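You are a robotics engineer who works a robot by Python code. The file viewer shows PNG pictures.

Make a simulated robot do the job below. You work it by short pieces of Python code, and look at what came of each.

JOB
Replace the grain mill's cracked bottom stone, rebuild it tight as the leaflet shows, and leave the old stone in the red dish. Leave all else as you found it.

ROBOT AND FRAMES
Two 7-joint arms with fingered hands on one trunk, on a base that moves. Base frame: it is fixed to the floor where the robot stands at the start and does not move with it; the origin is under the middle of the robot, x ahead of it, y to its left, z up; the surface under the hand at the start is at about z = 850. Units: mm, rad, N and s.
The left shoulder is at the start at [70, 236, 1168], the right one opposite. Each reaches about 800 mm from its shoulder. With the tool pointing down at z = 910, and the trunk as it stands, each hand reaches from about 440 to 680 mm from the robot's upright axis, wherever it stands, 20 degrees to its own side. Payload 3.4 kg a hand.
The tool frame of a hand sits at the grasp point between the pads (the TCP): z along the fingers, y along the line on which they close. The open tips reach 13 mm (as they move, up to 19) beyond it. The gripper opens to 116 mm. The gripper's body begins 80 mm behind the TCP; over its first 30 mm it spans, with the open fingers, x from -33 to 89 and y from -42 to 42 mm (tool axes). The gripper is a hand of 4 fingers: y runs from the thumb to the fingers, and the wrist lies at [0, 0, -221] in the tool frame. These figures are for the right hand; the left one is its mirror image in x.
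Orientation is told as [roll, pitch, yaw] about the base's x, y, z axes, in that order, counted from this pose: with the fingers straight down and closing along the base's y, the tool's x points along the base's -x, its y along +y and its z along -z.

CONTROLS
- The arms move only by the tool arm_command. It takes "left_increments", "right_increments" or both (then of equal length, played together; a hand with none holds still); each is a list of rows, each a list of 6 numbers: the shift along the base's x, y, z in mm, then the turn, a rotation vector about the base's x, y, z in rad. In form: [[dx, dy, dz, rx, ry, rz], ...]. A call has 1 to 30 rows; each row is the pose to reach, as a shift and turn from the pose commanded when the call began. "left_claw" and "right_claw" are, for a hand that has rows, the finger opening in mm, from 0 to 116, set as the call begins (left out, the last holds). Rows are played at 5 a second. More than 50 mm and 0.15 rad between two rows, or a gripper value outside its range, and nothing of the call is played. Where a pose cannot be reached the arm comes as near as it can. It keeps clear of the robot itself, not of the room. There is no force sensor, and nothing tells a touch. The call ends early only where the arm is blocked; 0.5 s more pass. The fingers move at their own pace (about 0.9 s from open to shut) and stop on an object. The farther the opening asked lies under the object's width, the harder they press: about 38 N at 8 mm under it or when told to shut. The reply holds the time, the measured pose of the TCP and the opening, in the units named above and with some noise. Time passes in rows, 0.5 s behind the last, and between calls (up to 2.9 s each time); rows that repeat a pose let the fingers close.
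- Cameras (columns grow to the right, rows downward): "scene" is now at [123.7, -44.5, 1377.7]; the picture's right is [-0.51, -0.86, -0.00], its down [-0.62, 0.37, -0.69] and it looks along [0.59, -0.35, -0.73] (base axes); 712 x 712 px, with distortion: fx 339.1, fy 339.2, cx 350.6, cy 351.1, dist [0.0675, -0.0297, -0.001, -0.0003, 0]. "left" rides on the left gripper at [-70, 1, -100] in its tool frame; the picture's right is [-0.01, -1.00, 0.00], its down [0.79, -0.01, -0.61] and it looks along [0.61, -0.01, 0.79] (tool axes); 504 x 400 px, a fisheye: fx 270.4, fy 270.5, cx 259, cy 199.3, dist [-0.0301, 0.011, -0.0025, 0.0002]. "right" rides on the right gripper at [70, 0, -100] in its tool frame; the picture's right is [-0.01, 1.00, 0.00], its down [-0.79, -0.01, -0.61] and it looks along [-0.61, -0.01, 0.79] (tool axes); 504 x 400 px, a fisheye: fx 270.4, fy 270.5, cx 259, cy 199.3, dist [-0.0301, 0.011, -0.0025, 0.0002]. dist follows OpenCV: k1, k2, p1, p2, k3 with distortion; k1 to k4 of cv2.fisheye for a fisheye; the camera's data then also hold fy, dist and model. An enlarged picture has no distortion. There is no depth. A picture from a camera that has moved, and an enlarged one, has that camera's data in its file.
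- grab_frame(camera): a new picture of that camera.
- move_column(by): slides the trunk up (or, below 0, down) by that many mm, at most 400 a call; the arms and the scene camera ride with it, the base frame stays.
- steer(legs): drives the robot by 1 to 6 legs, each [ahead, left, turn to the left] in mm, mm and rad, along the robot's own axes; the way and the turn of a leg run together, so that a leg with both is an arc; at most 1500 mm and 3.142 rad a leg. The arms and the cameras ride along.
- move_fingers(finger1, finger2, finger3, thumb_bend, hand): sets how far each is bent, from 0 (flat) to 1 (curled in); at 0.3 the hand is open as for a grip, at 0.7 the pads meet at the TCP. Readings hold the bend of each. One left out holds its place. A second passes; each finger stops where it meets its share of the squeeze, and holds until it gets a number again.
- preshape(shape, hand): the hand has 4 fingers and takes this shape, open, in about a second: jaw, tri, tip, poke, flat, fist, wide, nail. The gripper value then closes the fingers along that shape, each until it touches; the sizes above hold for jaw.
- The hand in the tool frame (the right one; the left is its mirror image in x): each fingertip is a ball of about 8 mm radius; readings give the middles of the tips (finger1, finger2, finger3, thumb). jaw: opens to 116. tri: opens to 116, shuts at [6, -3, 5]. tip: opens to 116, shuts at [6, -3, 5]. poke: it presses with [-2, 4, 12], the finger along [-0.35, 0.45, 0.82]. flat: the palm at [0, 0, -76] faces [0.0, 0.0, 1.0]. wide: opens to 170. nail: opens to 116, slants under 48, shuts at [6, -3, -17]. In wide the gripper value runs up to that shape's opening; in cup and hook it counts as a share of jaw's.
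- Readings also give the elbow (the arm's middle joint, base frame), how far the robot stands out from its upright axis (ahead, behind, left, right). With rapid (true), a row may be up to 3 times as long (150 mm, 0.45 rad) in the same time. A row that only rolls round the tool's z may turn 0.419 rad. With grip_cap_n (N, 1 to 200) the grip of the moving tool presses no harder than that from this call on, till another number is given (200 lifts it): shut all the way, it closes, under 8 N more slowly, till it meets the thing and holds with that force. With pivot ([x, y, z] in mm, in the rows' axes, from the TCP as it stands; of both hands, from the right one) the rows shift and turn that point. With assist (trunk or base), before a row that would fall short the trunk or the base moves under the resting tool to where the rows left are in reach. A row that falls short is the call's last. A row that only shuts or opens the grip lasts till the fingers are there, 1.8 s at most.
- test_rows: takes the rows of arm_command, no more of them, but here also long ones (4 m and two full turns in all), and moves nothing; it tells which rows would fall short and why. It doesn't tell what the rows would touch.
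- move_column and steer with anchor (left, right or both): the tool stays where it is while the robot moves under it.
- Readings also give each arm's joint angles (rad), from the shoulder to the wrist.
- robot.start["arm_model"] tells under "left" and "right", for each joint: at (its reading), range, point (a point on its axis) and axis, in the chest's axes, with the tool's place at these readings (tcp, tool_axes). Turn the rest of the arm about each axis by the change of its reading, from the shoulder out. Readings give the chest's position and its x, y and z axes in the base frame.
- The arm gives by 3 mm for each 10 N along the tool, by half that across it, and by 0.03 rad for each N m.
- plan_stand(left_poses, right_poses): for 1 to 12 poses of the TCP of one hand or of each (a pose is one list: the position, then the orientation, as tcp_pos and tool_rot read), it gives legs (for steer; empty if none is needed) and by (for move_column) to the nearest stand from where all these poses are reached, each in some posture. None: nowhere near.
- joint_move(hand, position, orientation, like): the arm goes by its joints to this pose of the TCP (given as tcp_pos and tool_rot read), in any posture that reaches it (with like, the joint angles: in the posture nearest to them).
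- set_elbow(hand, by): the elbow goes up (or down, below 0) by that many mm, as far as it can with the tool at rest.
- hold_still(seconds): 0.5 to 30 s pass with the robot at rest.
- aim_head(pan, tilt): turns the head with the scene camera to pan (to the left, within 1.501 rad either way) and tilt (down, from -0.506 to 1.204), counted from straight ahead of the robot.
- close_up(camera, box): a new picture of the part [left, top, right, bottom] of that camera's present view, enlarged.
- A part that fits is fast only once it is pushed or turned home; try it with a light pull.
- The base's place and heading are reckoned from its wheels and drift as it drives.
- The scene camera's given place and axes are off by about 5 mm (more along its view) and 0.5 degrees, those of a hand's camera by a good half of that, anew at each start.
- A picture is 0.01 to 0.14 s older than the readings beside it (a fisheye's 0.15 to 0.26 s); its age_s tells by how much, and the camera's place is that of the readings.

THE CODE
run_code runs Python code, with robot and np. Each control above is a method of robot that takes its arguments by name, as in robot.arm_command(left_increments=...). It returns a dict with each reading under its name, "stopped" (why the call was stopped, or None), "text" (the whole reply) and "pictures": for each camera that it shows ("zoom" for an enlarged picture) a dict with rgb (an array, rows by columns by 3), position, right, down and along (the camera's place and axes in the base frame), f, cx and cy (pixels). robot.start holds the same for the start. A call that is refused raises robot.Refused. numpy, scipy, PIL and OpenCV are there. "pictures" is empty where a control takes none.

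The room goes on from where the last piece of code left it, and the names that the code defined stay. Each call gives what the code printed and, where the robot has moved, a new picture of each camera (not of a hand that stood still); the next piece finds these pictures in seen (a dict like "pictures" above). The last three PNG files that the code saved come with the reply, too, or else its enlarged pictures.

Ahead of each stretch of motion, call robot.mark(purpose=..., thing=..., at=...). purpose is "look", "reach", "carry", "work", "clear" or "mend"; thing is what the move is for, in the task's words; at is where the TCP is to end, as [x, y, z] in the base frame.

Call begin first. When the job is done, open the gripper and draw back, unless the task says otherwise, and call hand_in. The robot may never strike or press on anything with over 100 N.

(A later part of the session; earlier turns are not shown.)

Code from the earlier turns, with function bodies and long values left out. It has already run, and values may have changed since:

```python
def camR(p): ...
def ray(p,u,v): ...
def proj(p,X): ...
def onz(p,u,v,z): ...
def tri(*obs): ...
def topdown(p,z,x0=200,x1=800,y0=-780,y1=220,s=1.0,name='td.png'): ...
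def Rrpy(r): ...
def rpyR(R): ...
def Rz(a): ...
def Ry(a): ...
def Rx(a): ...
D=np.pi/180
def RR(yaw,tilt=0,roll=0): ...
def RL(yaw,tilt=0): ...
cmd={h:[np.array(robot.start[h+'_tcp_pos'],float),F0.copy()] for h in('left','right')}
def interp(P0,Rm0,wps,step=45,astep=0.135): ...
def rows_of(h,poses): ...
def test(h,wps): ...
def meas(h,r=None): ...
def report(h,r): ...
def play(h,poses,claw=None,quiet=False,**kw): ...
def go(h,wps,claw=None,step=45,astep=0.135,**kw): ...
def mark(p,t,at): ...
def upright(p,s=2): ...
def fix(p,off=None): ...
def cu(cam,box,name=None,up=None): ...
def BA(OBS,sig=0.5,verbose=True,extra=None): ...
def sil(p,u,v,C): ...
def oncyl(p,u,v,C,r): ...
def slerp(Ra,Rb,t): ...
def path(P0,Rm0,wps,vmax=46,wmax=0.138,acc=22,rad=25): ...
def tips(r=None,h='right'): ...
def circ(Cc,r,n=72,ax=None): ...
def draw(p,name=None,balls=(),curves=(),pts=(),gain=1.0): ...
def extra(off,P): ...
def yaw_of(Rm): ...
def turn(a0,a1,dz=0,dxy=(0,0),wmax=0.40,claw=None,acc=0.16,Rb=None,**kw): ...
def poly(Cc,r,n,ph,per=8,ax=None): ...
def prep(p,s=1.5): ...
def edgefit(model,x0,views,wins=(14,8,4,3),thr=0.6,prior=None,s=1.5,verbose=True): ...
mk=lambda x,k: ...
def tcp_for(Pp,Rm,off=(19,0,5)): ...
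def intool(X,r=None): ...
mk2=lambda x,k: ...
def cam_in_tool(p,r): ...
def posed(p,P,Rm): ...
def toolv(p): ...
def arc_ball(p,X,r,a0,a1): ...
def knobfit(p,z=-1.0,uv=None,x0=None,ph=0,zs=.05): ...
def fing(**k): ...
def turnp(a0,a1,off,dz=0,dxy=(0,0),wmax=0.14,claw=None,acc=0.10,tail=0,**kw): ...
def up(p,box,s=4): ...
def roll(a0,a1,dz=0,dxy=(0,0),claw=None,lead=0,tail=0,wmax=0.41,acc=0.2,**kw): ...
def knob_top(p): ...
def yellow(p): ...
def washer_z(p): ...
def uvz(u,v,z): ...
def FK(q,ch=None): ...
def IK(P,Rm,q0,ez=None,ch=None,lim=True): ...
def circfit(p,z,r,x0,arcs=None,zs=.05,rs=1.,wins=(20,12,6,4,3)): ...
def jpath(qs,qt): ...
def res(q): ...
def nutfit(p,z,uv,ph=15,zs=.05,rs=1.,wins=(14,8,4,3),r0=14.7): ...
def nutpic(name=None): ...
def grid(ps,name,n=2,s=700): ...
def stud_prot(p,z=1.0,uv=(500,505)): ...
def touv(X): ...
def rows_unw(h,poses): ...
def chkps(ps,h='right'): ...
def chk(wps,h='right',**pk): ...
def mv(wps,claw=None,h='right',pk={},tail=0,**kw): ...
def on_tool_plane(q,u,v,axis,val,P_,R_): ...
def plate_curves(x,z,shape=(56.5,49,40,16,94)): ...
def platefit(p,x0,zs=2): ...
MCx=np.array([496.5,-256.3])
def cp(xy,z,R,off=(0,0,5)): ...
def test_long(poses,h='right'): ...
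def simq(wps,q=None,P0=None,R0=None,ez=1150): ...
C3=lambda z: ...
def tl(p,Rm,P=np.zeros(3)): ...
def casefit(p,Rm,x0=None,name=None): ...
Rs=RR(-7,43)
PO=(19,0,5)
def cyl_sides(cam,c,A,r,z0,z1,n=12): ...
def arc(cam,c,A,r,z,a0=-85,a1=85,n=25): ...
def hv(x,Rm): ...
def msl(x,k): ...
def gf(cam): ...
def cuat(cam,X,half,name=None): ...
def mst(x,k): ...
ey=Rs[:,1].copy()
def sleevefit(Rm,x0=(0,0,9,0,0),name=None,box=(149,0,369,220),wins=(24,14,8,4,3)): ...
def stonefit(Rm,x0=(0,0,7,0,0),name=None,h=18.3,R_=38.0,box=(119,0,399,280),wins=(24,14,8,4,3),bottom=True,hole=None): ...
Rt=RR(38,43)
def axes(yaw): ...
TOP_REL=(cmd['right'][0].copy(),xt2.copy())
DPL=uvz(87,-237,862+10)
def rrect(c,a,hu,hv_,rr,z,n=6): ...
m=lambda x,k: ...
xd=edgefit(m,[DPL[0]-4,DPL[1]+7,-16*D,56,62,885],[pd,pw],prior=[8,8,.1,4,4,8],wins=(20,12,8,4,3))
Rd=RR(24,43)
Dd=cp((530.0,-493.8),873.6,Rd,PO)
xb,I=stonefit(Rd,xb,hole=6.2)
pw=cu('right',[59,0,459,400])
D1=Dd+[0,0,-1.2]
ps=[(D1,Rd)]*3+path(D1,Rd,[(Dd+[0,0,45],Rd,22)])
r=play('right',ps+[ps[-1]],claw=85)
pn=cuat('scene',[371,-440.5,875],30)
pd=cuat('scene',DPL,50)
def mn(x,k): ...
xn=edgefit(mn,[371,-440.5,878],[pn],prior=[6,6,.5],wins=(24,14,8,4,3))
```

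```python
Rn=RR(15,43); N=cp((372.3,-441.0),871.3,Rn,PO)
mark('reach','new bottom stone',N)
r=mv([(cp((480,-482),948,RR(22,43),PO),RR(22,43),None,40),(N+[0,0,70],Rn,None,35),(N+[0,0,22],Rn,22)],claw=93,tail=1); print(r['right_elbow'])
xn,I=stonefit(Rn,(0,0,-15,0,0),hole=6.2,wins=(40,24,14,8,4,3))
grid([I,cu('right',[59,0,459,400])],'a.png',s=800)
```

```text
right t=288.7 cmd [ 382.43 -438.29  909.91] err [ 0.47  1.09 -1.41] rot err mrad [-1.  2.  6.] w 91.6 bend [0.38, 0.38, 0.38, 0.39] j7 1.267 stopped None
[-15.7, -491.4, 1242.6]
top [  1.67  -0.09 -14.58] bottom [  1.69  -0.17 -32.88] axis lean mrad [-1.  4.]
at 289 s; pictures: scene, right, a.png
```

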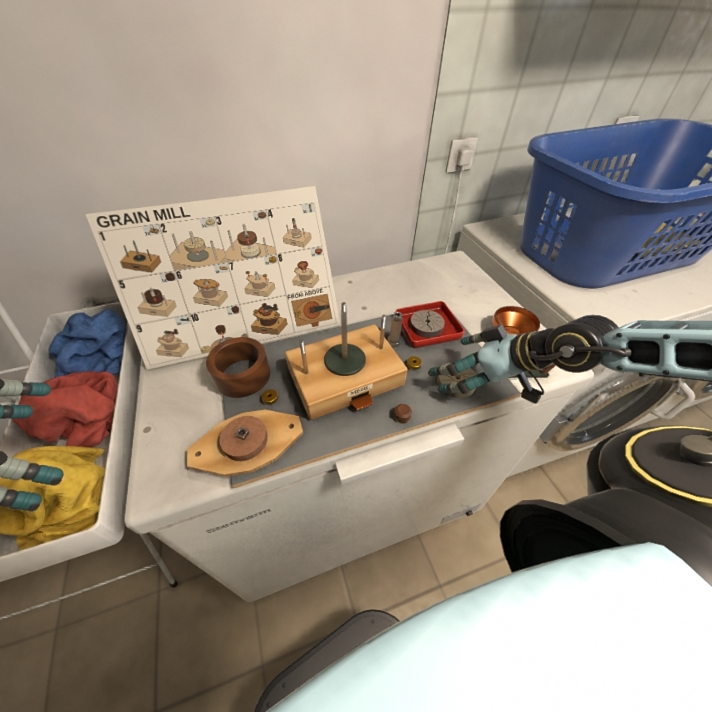

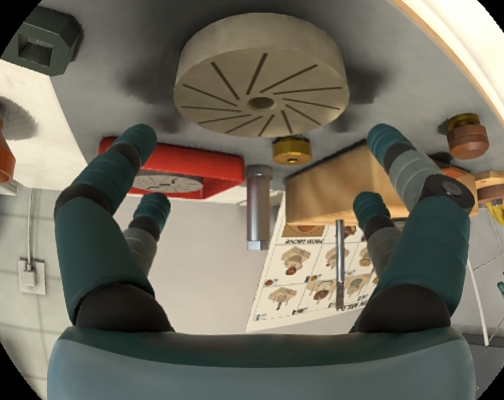

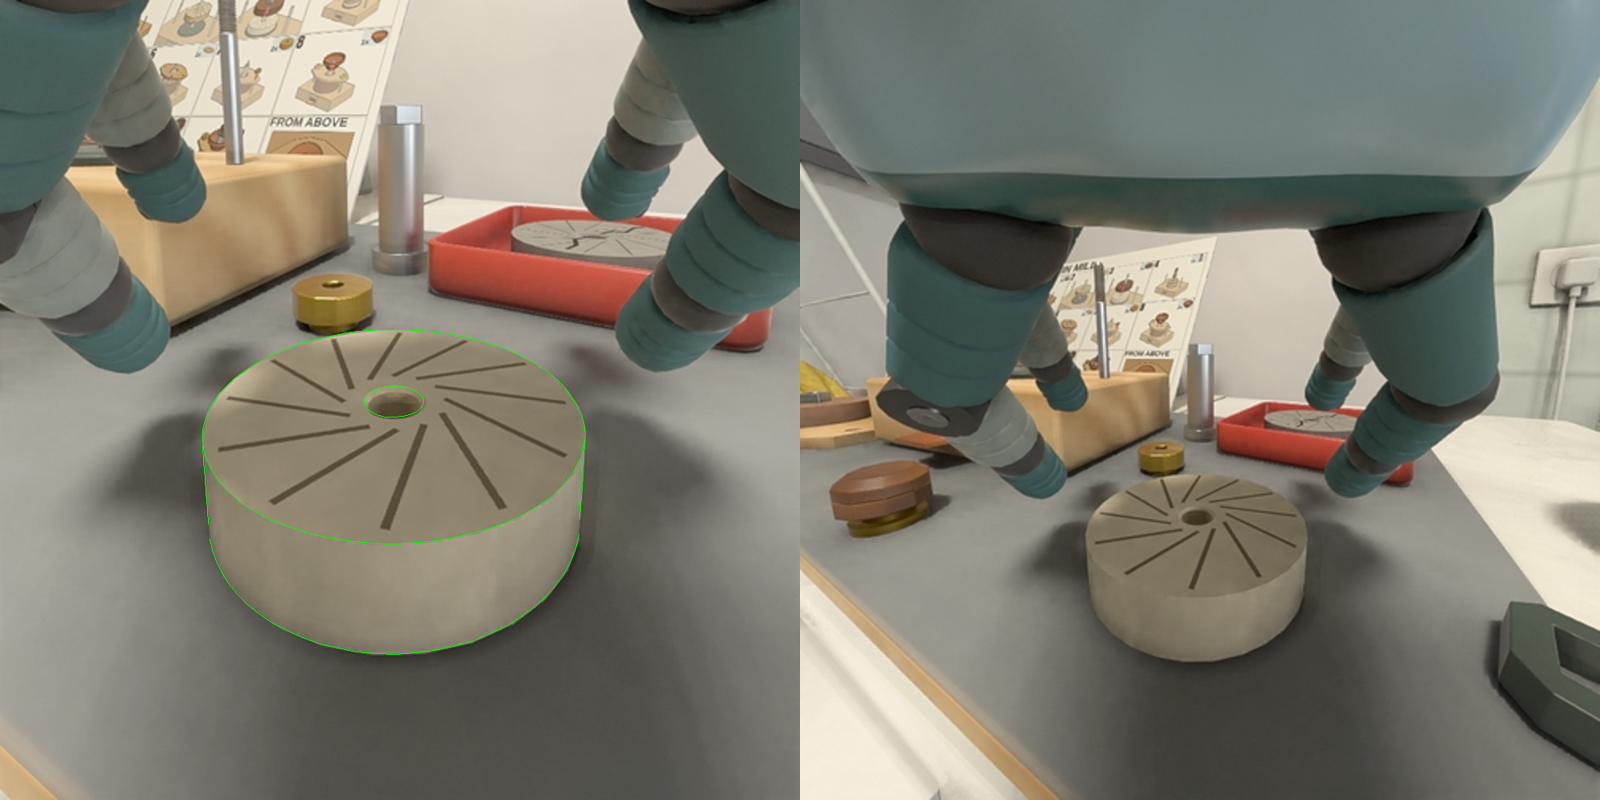

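```python
a,b=axes(15)
N=cmd['right'][0]+1.8*a-0.2*b+[0,0,-21.8]
r=mv([(N,Rn,12)],tail=1)
xn,I0=stonefit(Rn,(0,0,7.3,0,0),hole=6.2)
d=hv(xn,Rn)
N=N+np.clip(d[0]+0.2,-1.5,1.5)*0.7*a+np.clip(d[1],-1.5,1.5)*0.7*b
r=play('right',[(N,Rn)]*4,claw=30,grip_cap_n=18); print(r['right_fingertips'])
xn,I=stonefit(Rn,xn,hole=6.2)
grid([I0,I],'a.png',s=800)
```

```text
right t=289.9 cmd [ 380.74 -438.95  888.11] err [ 0.46  0.65 -0.61] rot err mrad [-1. -1.  3.] w 91.6 bend [0.38, 0.38, 0.38, 0.39] j7 1.281 stopped None
top [ 0.43 -0.25  6.17] bottom [  0.45  -0.33 -12.13] axis lean mrad [-1.  5.]
right t=291.6 cmd [ 380.36 -439.23  888.11] err [ 1.54  0.33 -0.51] rot err mrad [-1. -1.  3.] w 50.4 bend [0.46, 0.72, 0.72, 0.48] j7 1.267 stopped None
[[18.5, 43.0, 5.3], [-19.0, 7.0, -2.4], [-19.0, -5.4, -1.9], [18.9, -40.7, 4.5]]
top [-0.12  1.48  6.25] bottom [ -0.09   1.41 -12.05] axis lean mrad [-1.  4.]
at 292 s; pictures: scene, right, a.png
```

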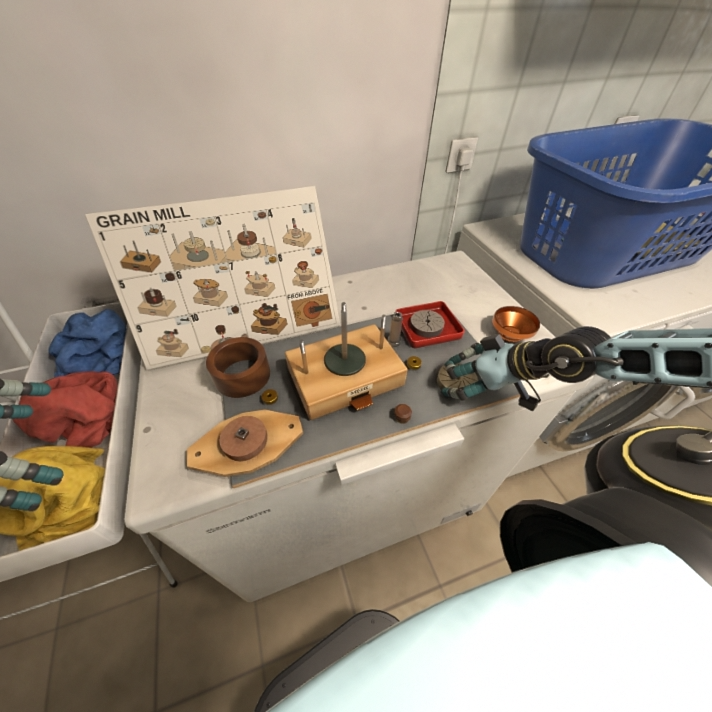

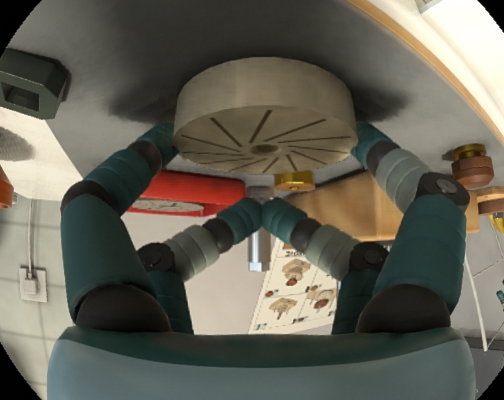

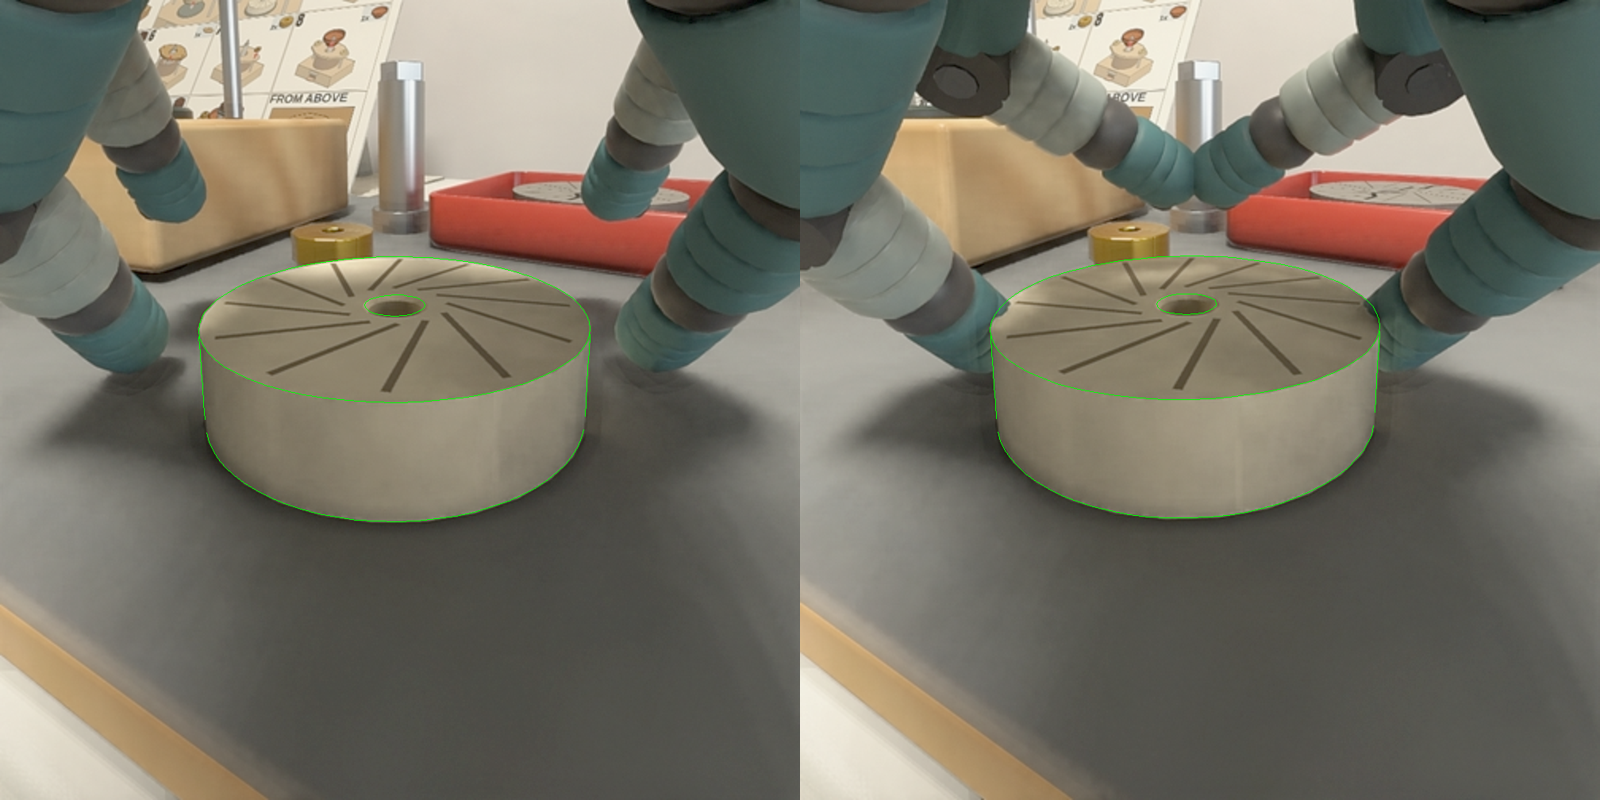

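```python
H=cp((495.8,-258.1),1074,Rs,PO)
mark('carry','new bottom stone',cp((495.8,-258.1),933,Rs,PO))
wps=[(N+[0,0,30],Rn,20,15),(cp((400,-400),1030,RR(8,43),PO),RR(8,43),None,70),(cp((478,-282),1092,RR(-6,43),PO),RR(-6,43),None,30),(H+[0,0,10],Rs,20,8),(H,Rs,8)]
ps=path(cmd['right'][0],cmd['right'][1],wps,acc=16)
for P,R in ps:
    g=P+R@PO; print(np.round(g),'d axis',round(np.linalg.norm(g[:2]-MCx),1),'d Rpost',round(np.linalg.norm(g[:2]-[486.4,-333.5])))
r=mv(wps,pk=dict(acc=16),tail=1); print(r['right_fingertips'])
xn,I=stonefit(Rs,xn*[0,0,1,0,0],hole=6.2)
pl=cuat('left',[496,-257,1055],28)
grid([I,pl],'a.png',s=1000)
```

```text
[ 370. -442.  883.] d axis 224.5 d Rpost 159
[ 372. -439.  908.] d axis 221.5 d Rpost 156
[ 380. -428.  945.] d axis 206.9 d Rpost 142
[ 391. -413.  987.] d axis 188.7 d Rpost 124
[ 406. -390. 1023.] d axis 161.2 d Rpost 98
[ 427. -359. 1050.] d axis 124.6 d Rpost 65
[ 450. -325. 1070.] d axis 82.9 d Rpost 38
[ 471. -292. 1087.] d axis 43.9 d Rpost 44
[ 487. -270. 1088.] d axis 16.7 d Rpost 64
[ 496. -258. 1081.] d axis 2.2 d Rpost 76
[ 496. -258. 1074.] d axis 1.9 d Rpost 76
right t=294.3 cmd [ 506.21 -259.38 1090.61] err [ 0.89 -0.62 -1.11] rot err mrad [ 2.  0. -3.] w 49.6 bend [0.46, 0.72, 0.72, 0.48] j7 2.655 stopped None
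[[18.5, 43.0, 5.3], [-19.0, 7.0, -2.4], [-19.0, -5.4, -1.9], [18.9, -40.7, 4.5]]
top [-0.22  1.66  5.7 ] bottom [  0.04   1.61 -12.6 ] axis lean mrad [-14.   3.]
at 294 s; pictures: scene, right, a.png
```

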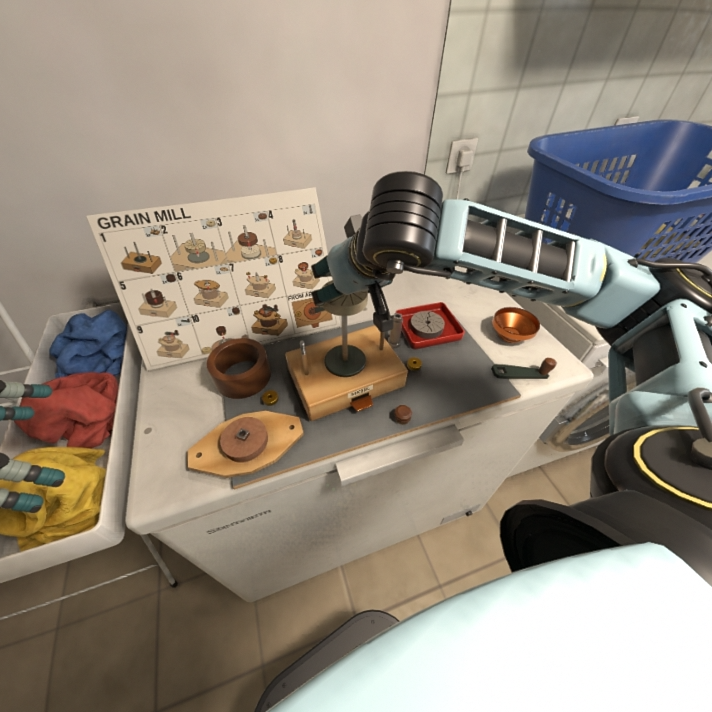

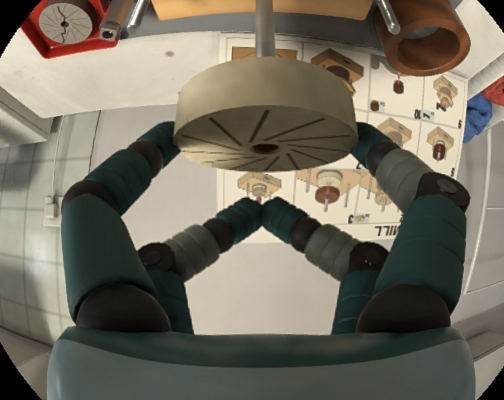

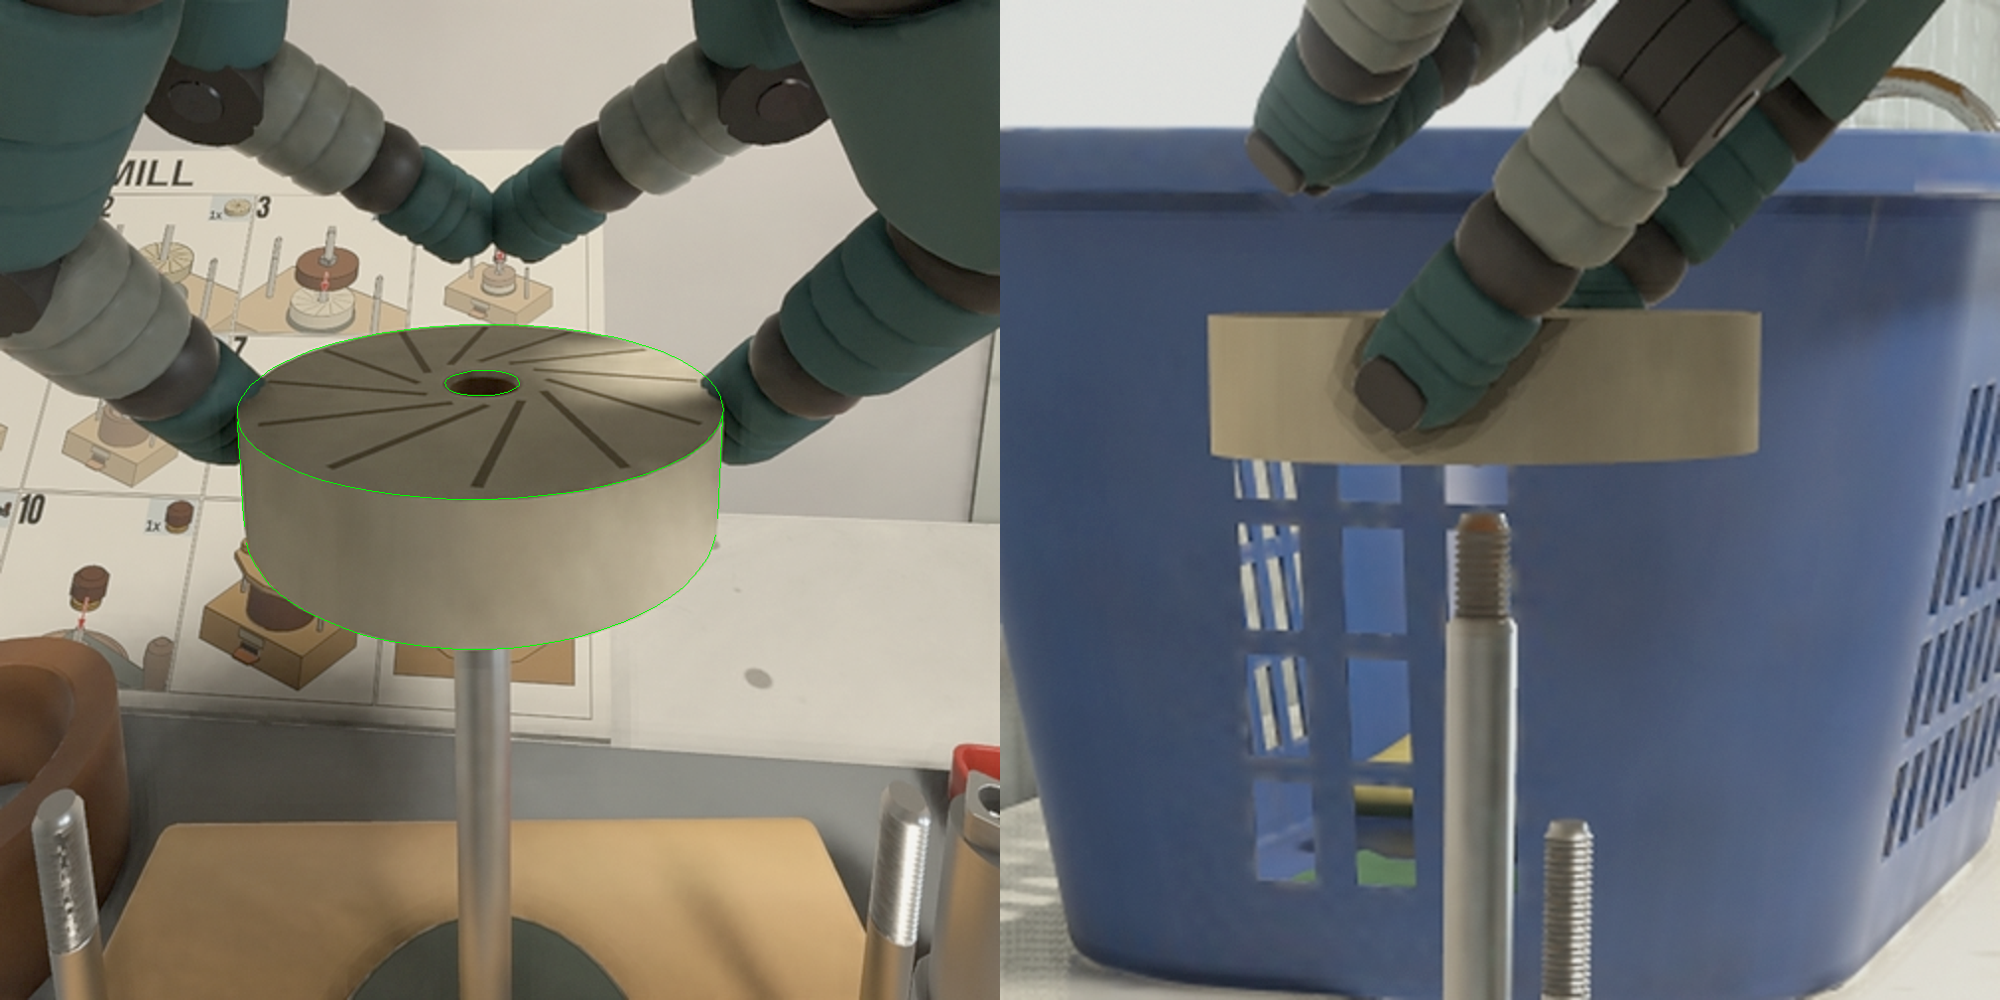

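```python
H1=H-0.3*ey+[0,0,-45]
r=mv([(H-0.3*ey+[0,0,-5],Rs,6,2),(H1,Rs,7)],tail=0); print(r['right_fingertips'])
xn,I=stonefit(Rs,xn,hole=6.2)
pl=cuat('left',[496,-257,1020],35)
grid([I,pl],'a.png',s=900)
```

```text
right t=296.2 cmd [ 506.17 -259.68 1045.61] err [ 2.43 -0.52  0.89] rot err mrad [ 1.  2. -2.] w 49.8 bend [0.46, 0.72, 0.72, 0.48] j7 2.697 stopped None
[[18.5, 43.0, 5.3], [-19.0, 7.0, -2.4], [-19.0, -5.4, -1.9], [18.9, -40.7, 4.5]]
top [-0.18  1.74  5.7 ] bottom [  0.02   1.68 -12.6 ] axis lean mrad [-11.   3.]
at 296 s; pictures: scene, right, a.png
```

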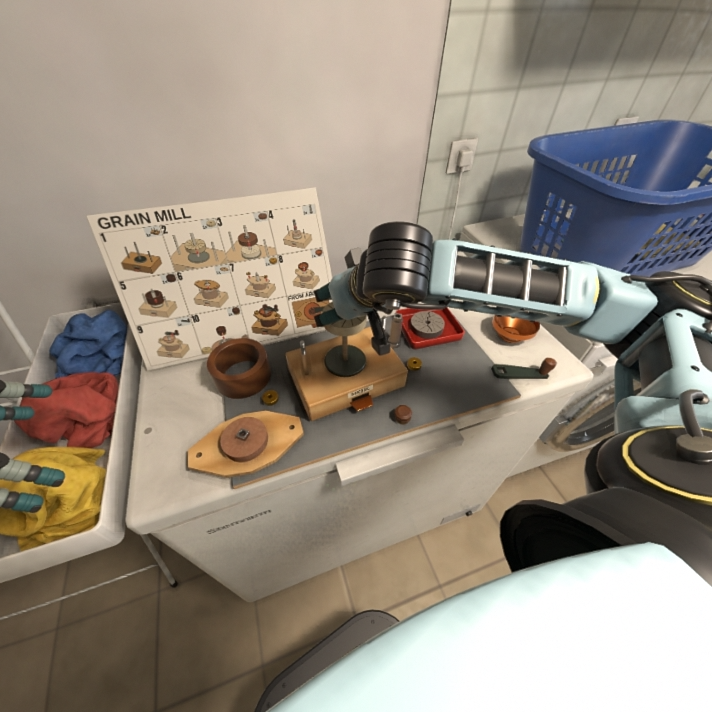

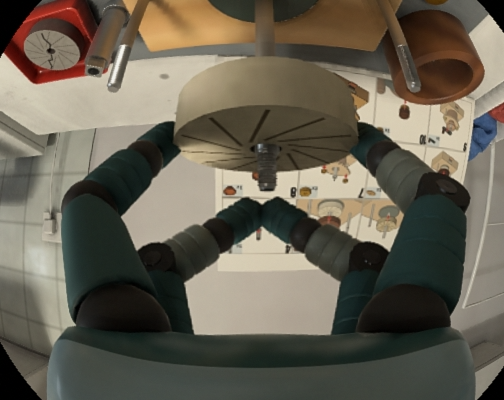

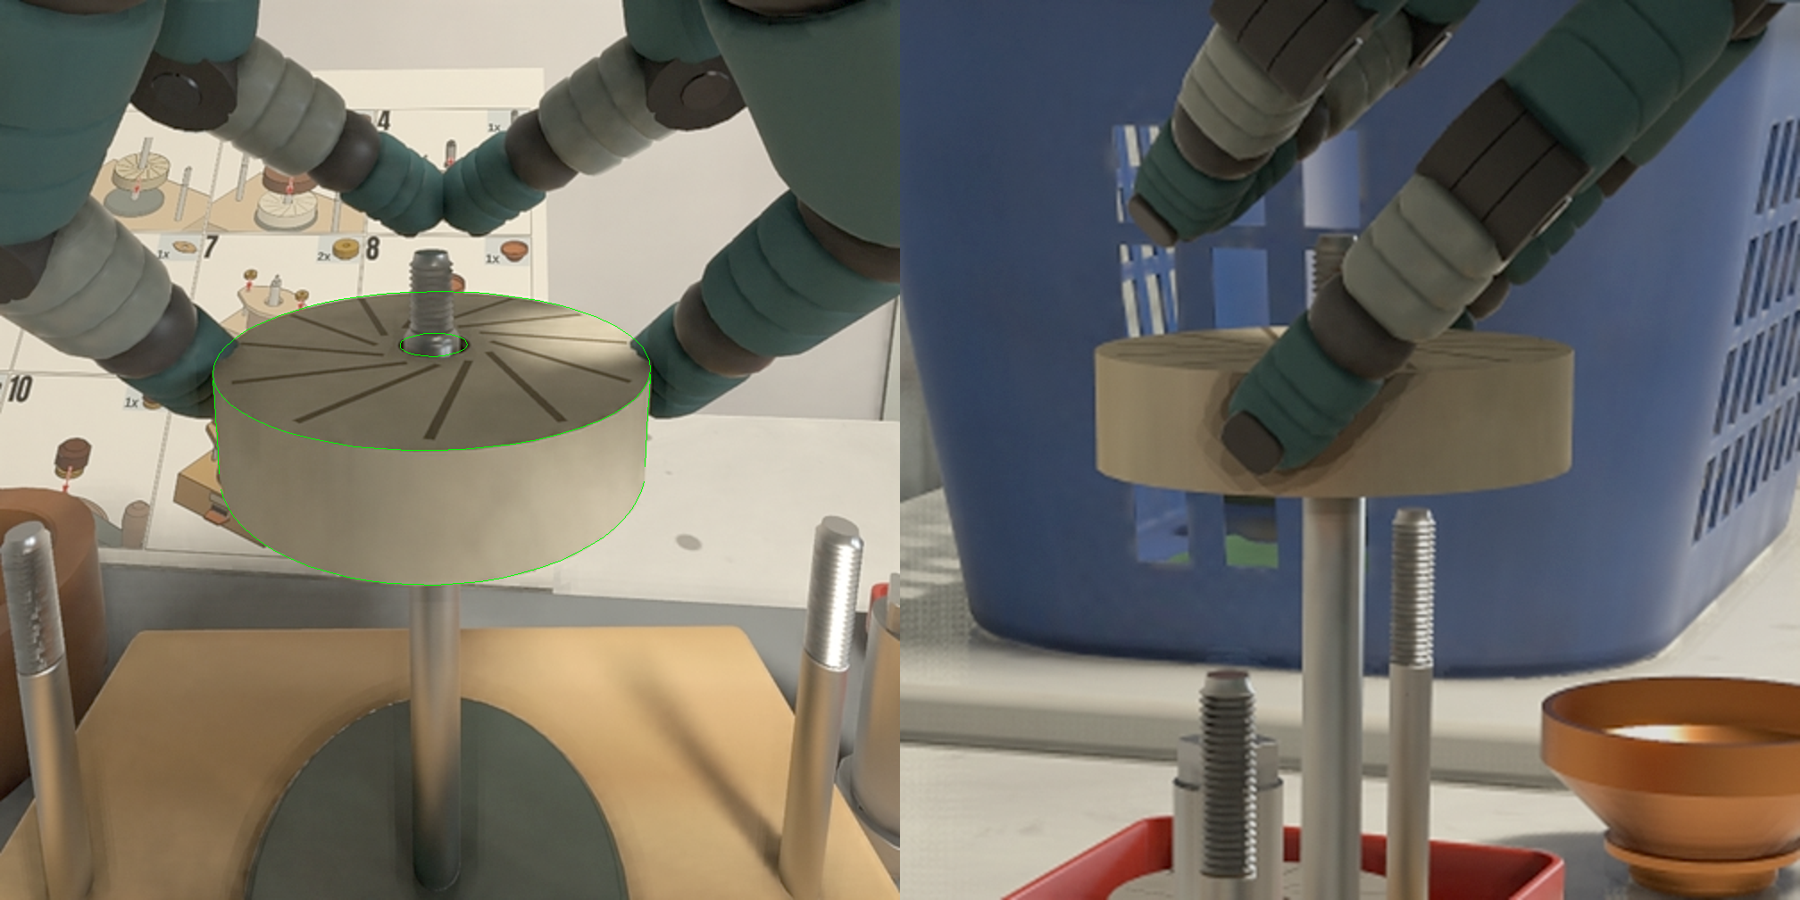

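```python
H2=H1+[0,0,932.3-1029]+0.2*ey
r=mv([(H2+[0,0,6],Rs,14,2),(H2,Rs,4)],tail=1); print(r['right_fingertips'])
xn,I=stonefit(Rs,xn,hole=6.2)
pl=cuat('left',[496,-257,930],28)
grid([I,pl],'a.png',s=900)
```

```text
right t=298.7 cmd [ 506.2  -259.48  948.91] err [1.9  0.88 1.89] rot err mrad [ 0.  2. -3.] w 49.8 bend [0.46, 0.72, 0.72, 0.48] j7 2.812 stopped None
[[18.5, 43.0, 5.3], [-19.0, 7.0, -2.4], [-19.0, -5.4, -1.9], [18.9, -40.7, 4.5]]
top [-0.08  1.73  5.74] bottom [ -0.06   1.64 -12.56] axis lean mrad [-1.  5.]
at 299 s; pictures: scene, right, a.png
```

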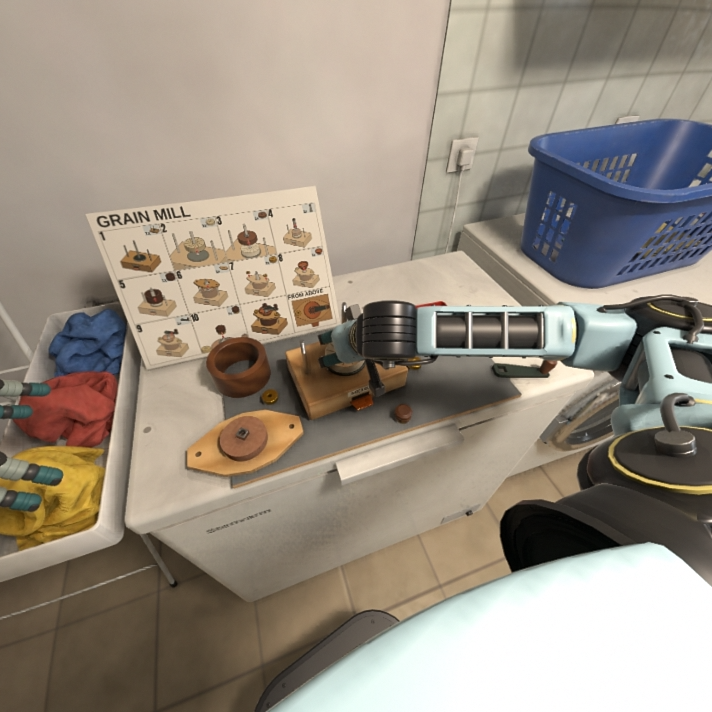

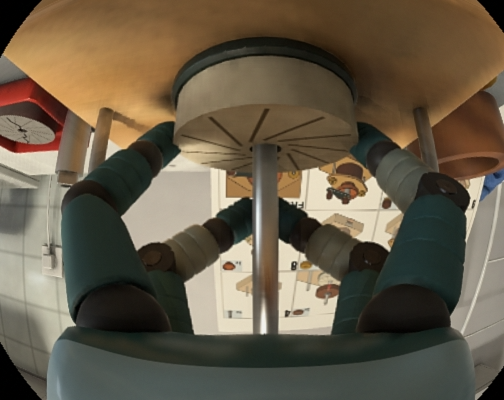

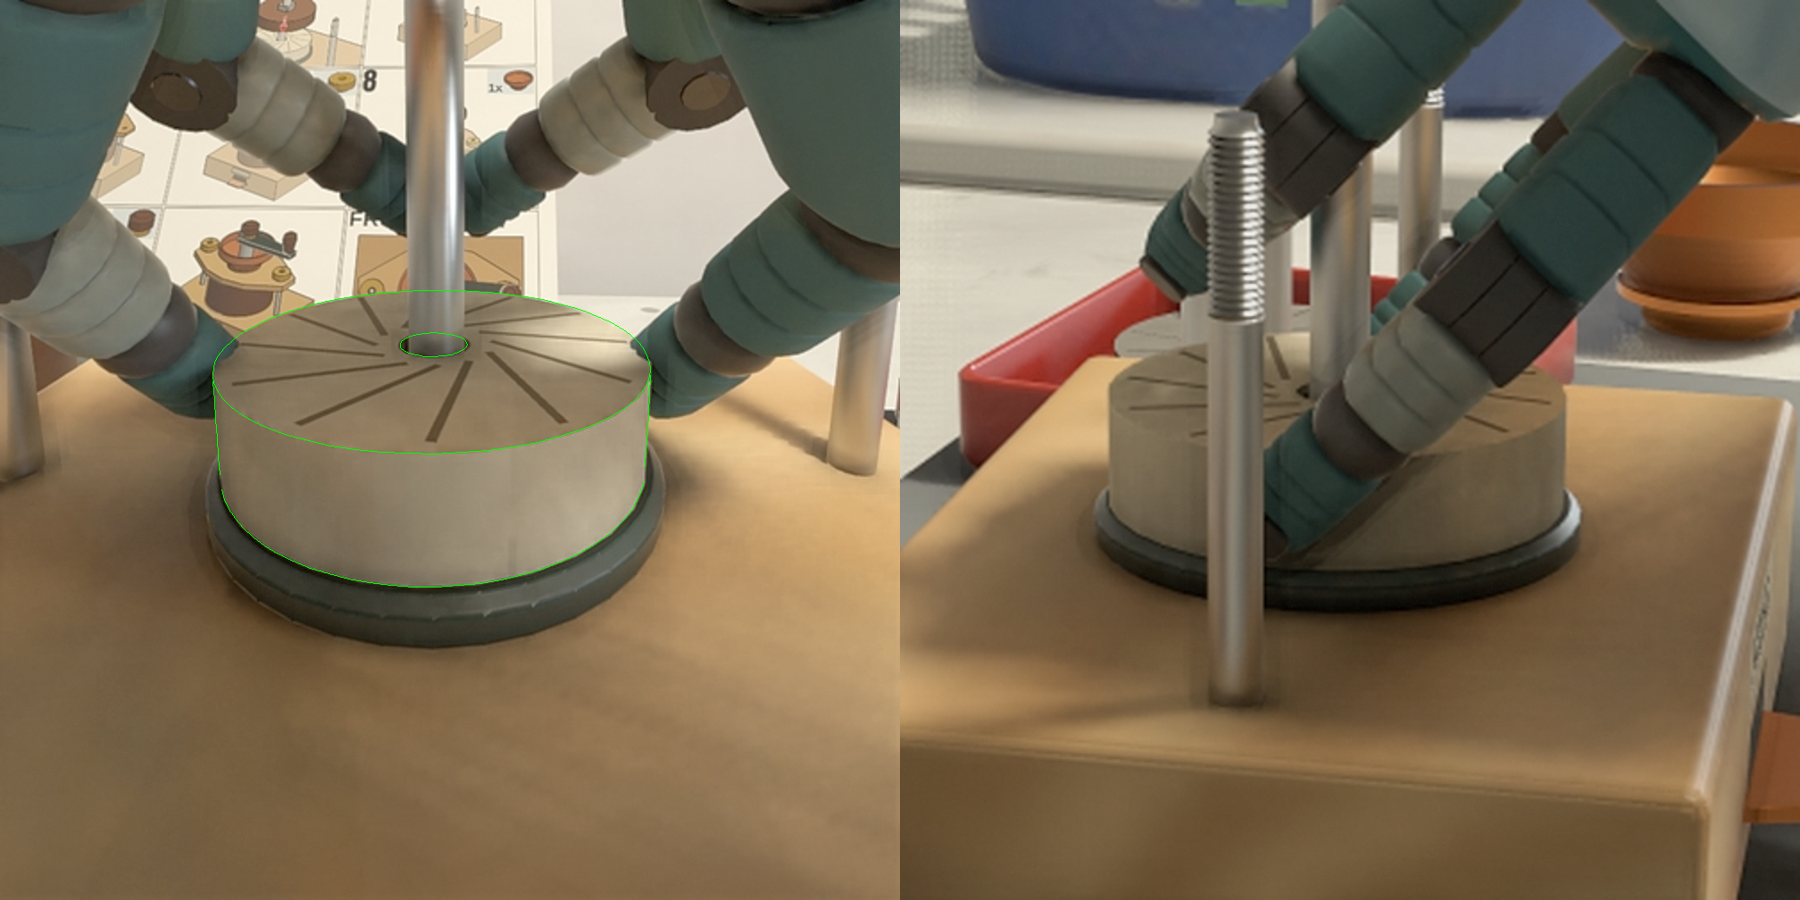

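```python
mark('clear','new bottom stone',H2+[0,0,40])
ps=[(H2,Rs)]*3+path(H2,Rs,[(H2+[0,0,40],Rs,25)])
r=play('right',ps,claw=92)
xn,I0=stonefit(Rs,xn+[0,0,-40,0,0],hole=6.2)
a,b=axes(38)
Tt=TOP_REL[0]+TOP_REL[1][:3]+[0,0,-6.6]+0.2*a
mark('reach','top stone',Tt)
wps=[(cp((496,-257),1082,Rs,PO),Rs,None,18),(cp((484,-190),1086,RR(5,43),PO),RR(5,43),None,40),(cp((463,-55),1020,RR(33,43),PO),RR(33,43),None,60),(Tt+[0,0,40],Rt),(Tt,Rt,16)]
for P,R in path(cmd['right'][0],cmd['right'][1],wps):
    g=P+R@PO; t1=P+R@[19,-54,5]; print(np.round(g),'thumb',np.round(t1),'d axis',round(np.linalg.norm(t1[:2]-MCx)),'d Lpost',round(np.linalg.norm(t1[:2]-[506.2,-179.1])))
r=mv(wps,tail=1)
xt,I=stonefit(Rt,(0,0,6.6,0,0))
grid([I0,I],'a.png',s=900)
```

```text
right t=301.2 cmd [ 506.2  -259.48  988.91] err [1.3  0.78 1.19] rot err mrad [ 3.  4. -1.] w 92.7 bend [0.38, 0.39, 0.39, 0.38] j7 2.761 stopped None
top [ -0.28   1.25 -33.05] bottom [ -0.27   1.14 -51.35] axis lean mrad [-1.  6.]
[ 496. -258.  987.] thumb [ 489. -312.  987.] d axis 56 d Lpost 134
[ 496. -258. 1022.] thumb [ 489. -311. 1022.] d axis 55 d Lpost 133
[ 496. -257. 1067.] thumb [ 489. -311. 1067.] d axis 55 d Lpost 133
[ 490. -223. 1084.] thumb [ 489. -277. 1084.] d axis 22 d Lpost 99
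[ 483. -182. 1080.] thumb [ 489. -236. 1080.] d axis 22 d Lpost 59
[ 477. -144. 1064.] thumb [ 490. -197. 1064.] d axis 60 d Lpost 24
[ 471. -107. 1046.] thumb [ 491. -157. 1046.] d axis 99 d Lpost 26
[ 465.  -72. 1023.] thumb [ 492. -119. 1023.] d axis 138 d Lpost 62
[462. -50. 985.] thumb [493. -94. 985.] d axis 162 d Lpost 86
[461. -41. 941.] thumb [493. -85. 941.] d axis 172 d Lpost 95
[460. -38. 910.] thumb [494. -81. 910.] d axis 176 d Lpost 99
[460. -38. 893.] thumb [494. -81. 893.] d axis 176 d Lpost 99
[460. -38. 881.] thumb [494. -81. 881.] d axis 176 d Lpost 99
right t=304.3 cmd [468.63 -31.53 897.51] err [0.17 0.23 0.79] rot err mrad [ 0. -3. -4.] w 92.7 bend [0.38, 0.39, 0.39, 0.38] j7 2.311 stopped None
top [-0.48 -0.05  6.45] bottom [ -0.32  -0.11 -11.85] axis lean mrad [-9.  4.]
at 304 s; pictures: scene, right, a.png
```

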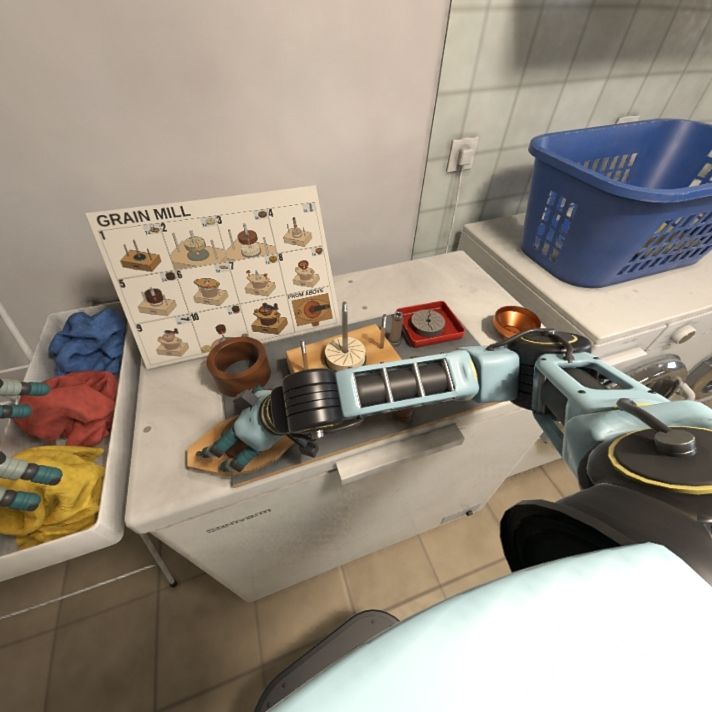

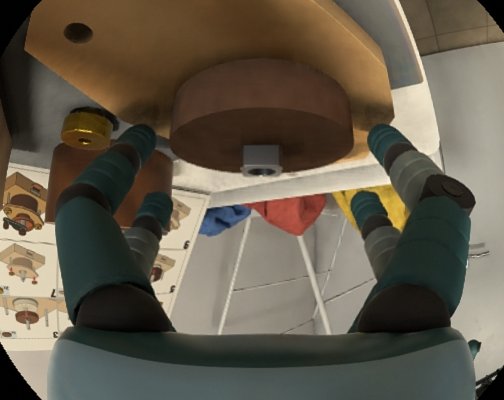

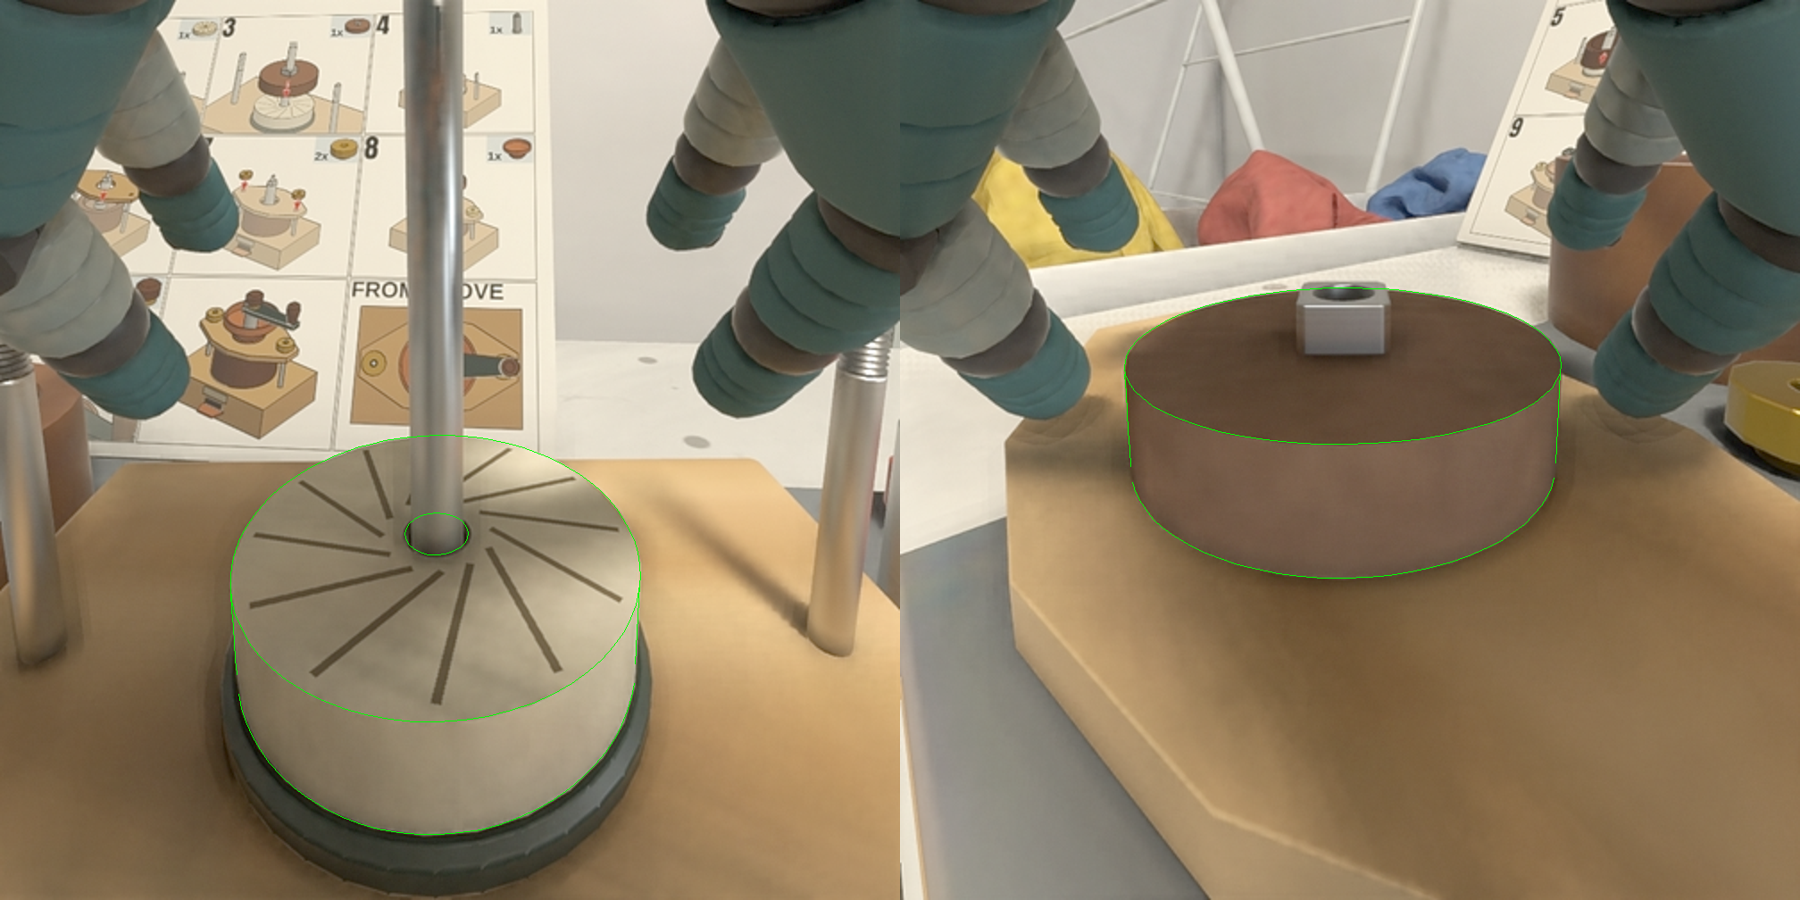

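```python
Tt=Tt-0.5*a-1.0*b
r=play('right',[(Tt,Rt)]*4,claw=30,grip_cap_n=18); ft=np.array(r['right_fingertips']); print(ft)
xt,I0=stonefit(Rt,xt)
assert ft[0,1]-ft[3,1]<86 and ft[1,1]<12 and abs(hv(xt,Rt)[0])<1.5
H=cp((495.8,-258.3),1074,Rs,PO)
mark('carry','top stone',cp((495.8,-258.3),950.5,Rs,PO))
wps=[(Tt+[0,0,30],Rt,20,15),(cp((463,-55),1020,RR(33,43),PO),RR(33,43),None,60),(cp((486,-205),1094,RR(2,43),PO),RR(2,43),None,35),(H+[0,0,11],Rs,26,8),(H,Rs,8)]
ps=path(cmd['right'][0],cmd['right'][1],wps,acc=16)
for P,R in ps:
    g=P+R@PO; print(np.round(g),'d axis',round(np.linalg.norm(g[:2]-MCx),1),'d Lpost',round(np.linalg.norm(g[:2]-[506.2,-179.1])))
r=mv(wps,pk=dict(acc=16),tail=1); print(r['right_fingertips'])
xt,I=stonefit(Rs,xt*[0,0,1,0,0])
pl=cuat('left',[496,-257,1055],28)
grid([I,pl],'a.png',s=1000)
```

```text
right t=305.6 cmd [469.64 -32.01 897.51] err [0.66 0.61 0.39] rot err mrad [ 0. -3. -4.] w 53.6 bend [0.45, 0.68, 0.68, 0.48] j7 2.307 stopped None
[[ 19.5  45.    5.3]
 [-18.5  13.   -0.5]
 [-19.2 -12.8   0.1]
 [ 19.  -39.6   4. ]]
top [-0.01  2.11  6.64] bottom [  0.13   2.04 -11.66] axis lean mrad [-8.  4.]
Traceback (most recent call last):
  File "code133", line 4, in <module>
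    assert ft[0,1]-ft[3,1]<86 and ft[1,1]<12 and abs(hv(xt,Rt)[0])<1.5
           ^^^^^^^^^^^^^^^^^^^^^^^^^^^^^^^^^^^^^^^^^^^^^^^^^^^^^^^^^^^
AssertionError
at 306 s; pictures: scene, right, 600_zoom.png
```

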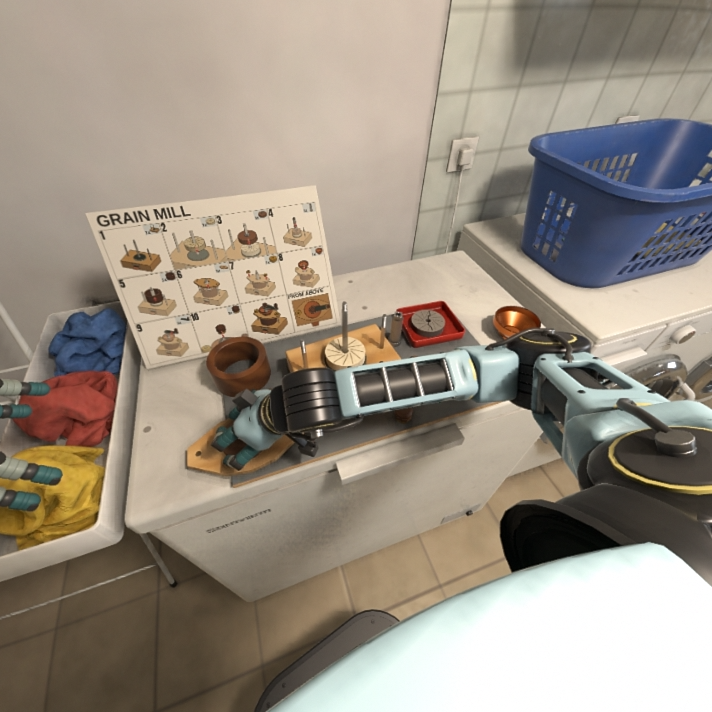

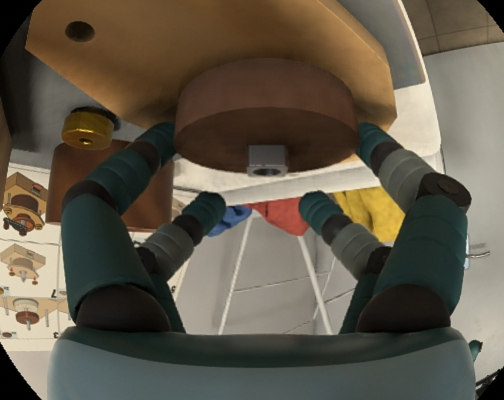

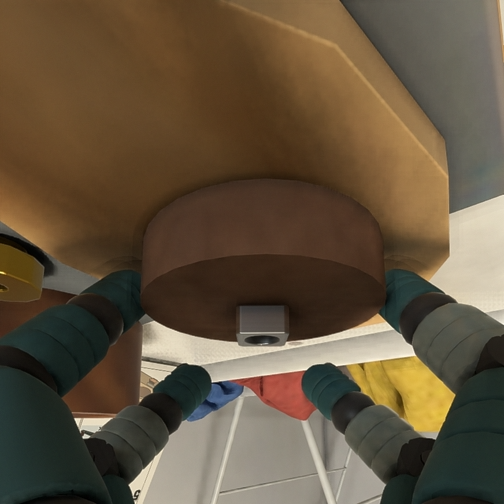

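```python
H=cp((495.7,-258.7),1074,Rs,PO)
mark('carry','top stone',cp((495.7,-258.7),950.5,Rs,PO))
wps=[(Tt+[0,0,30],Rt,16,15),(cp((463,-55),1020,RR(33,43),PO),RR(33,43),None,60),(cp((486,-205),1094,RR(2,43),PO),RR(2,43),None,35),(H+[0,0,11],Rs,26,8),(H,Rs,8)]
ps=path(cmd['right'][0],cmd['right'][1],wps,acc=16)
for P,R in ps:
    g=P+R@PO; print(np.round(g),'d axis',round(np.linalg.norm(g[:2]-MCx),1),'d Lpost',round(np.linalg.norm(g[:2]-[506.2,-179.1])))
r=mv(wps,pk=dict(acc=16),tail=1); print(r['right_fingertips'])
xt,I=stonefit(Rs,xt*[0,0,1,0,0])
pl=cuat('left',[496,-257,1055],28)
grid([I,pl],'a.png',s=1000)
```

```text
[461. -38. 892.] d axis 220.6 d Lpost 148
[461. -39. 912.] d axis 220.0 d Lpost 147
[462. -44. 946.] d axis 215.3 d Lpost 142
[463. -53. 989.] d axis 206.2 d Lpost 134
[ 466.  -77. 1026.] d axis 182.0 d Lpost 110
[ 472. -113. 1048.] d axis 145.6 d Lpost 75
[ 477. -150. 1067.] d axis 107.9 d Lpost 41
[ 483. -187. 1085.] d axis 70.3 d Lpost 24
[ 489. -220. 1091.] d axis 37.3 d Lpost 44
[ 493. -245. 1087.] d axis 12.0 d Lpost 67
[ 496. -259. 1081.] d axis 2.5 d Lpost 80
[ 496. -259. 1074.] d axis 2.5 d Lpost 80
right t=308.5 cmd [ 506.11 -259.98 1090.61] err [ 0.89 -0.82 -1.41] rot err mrad [1. 0. 1.] w 49.6 bend [0.44, 0.72, 0.72, 0.48] j7 2.653 stopped None
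[[19.5, 45.0, 5.3], [-19.1, 6.8, -2.4], [-19.2, -6.5, -2.1], [18.5, -39.2, 5.0]]
top [-1.28  3.17  6.46] bottom [ -1.01   3.05 -11.84] axis lean mrad [-15.   7.]
at 308 s; pictures: scene, right, a.png
```

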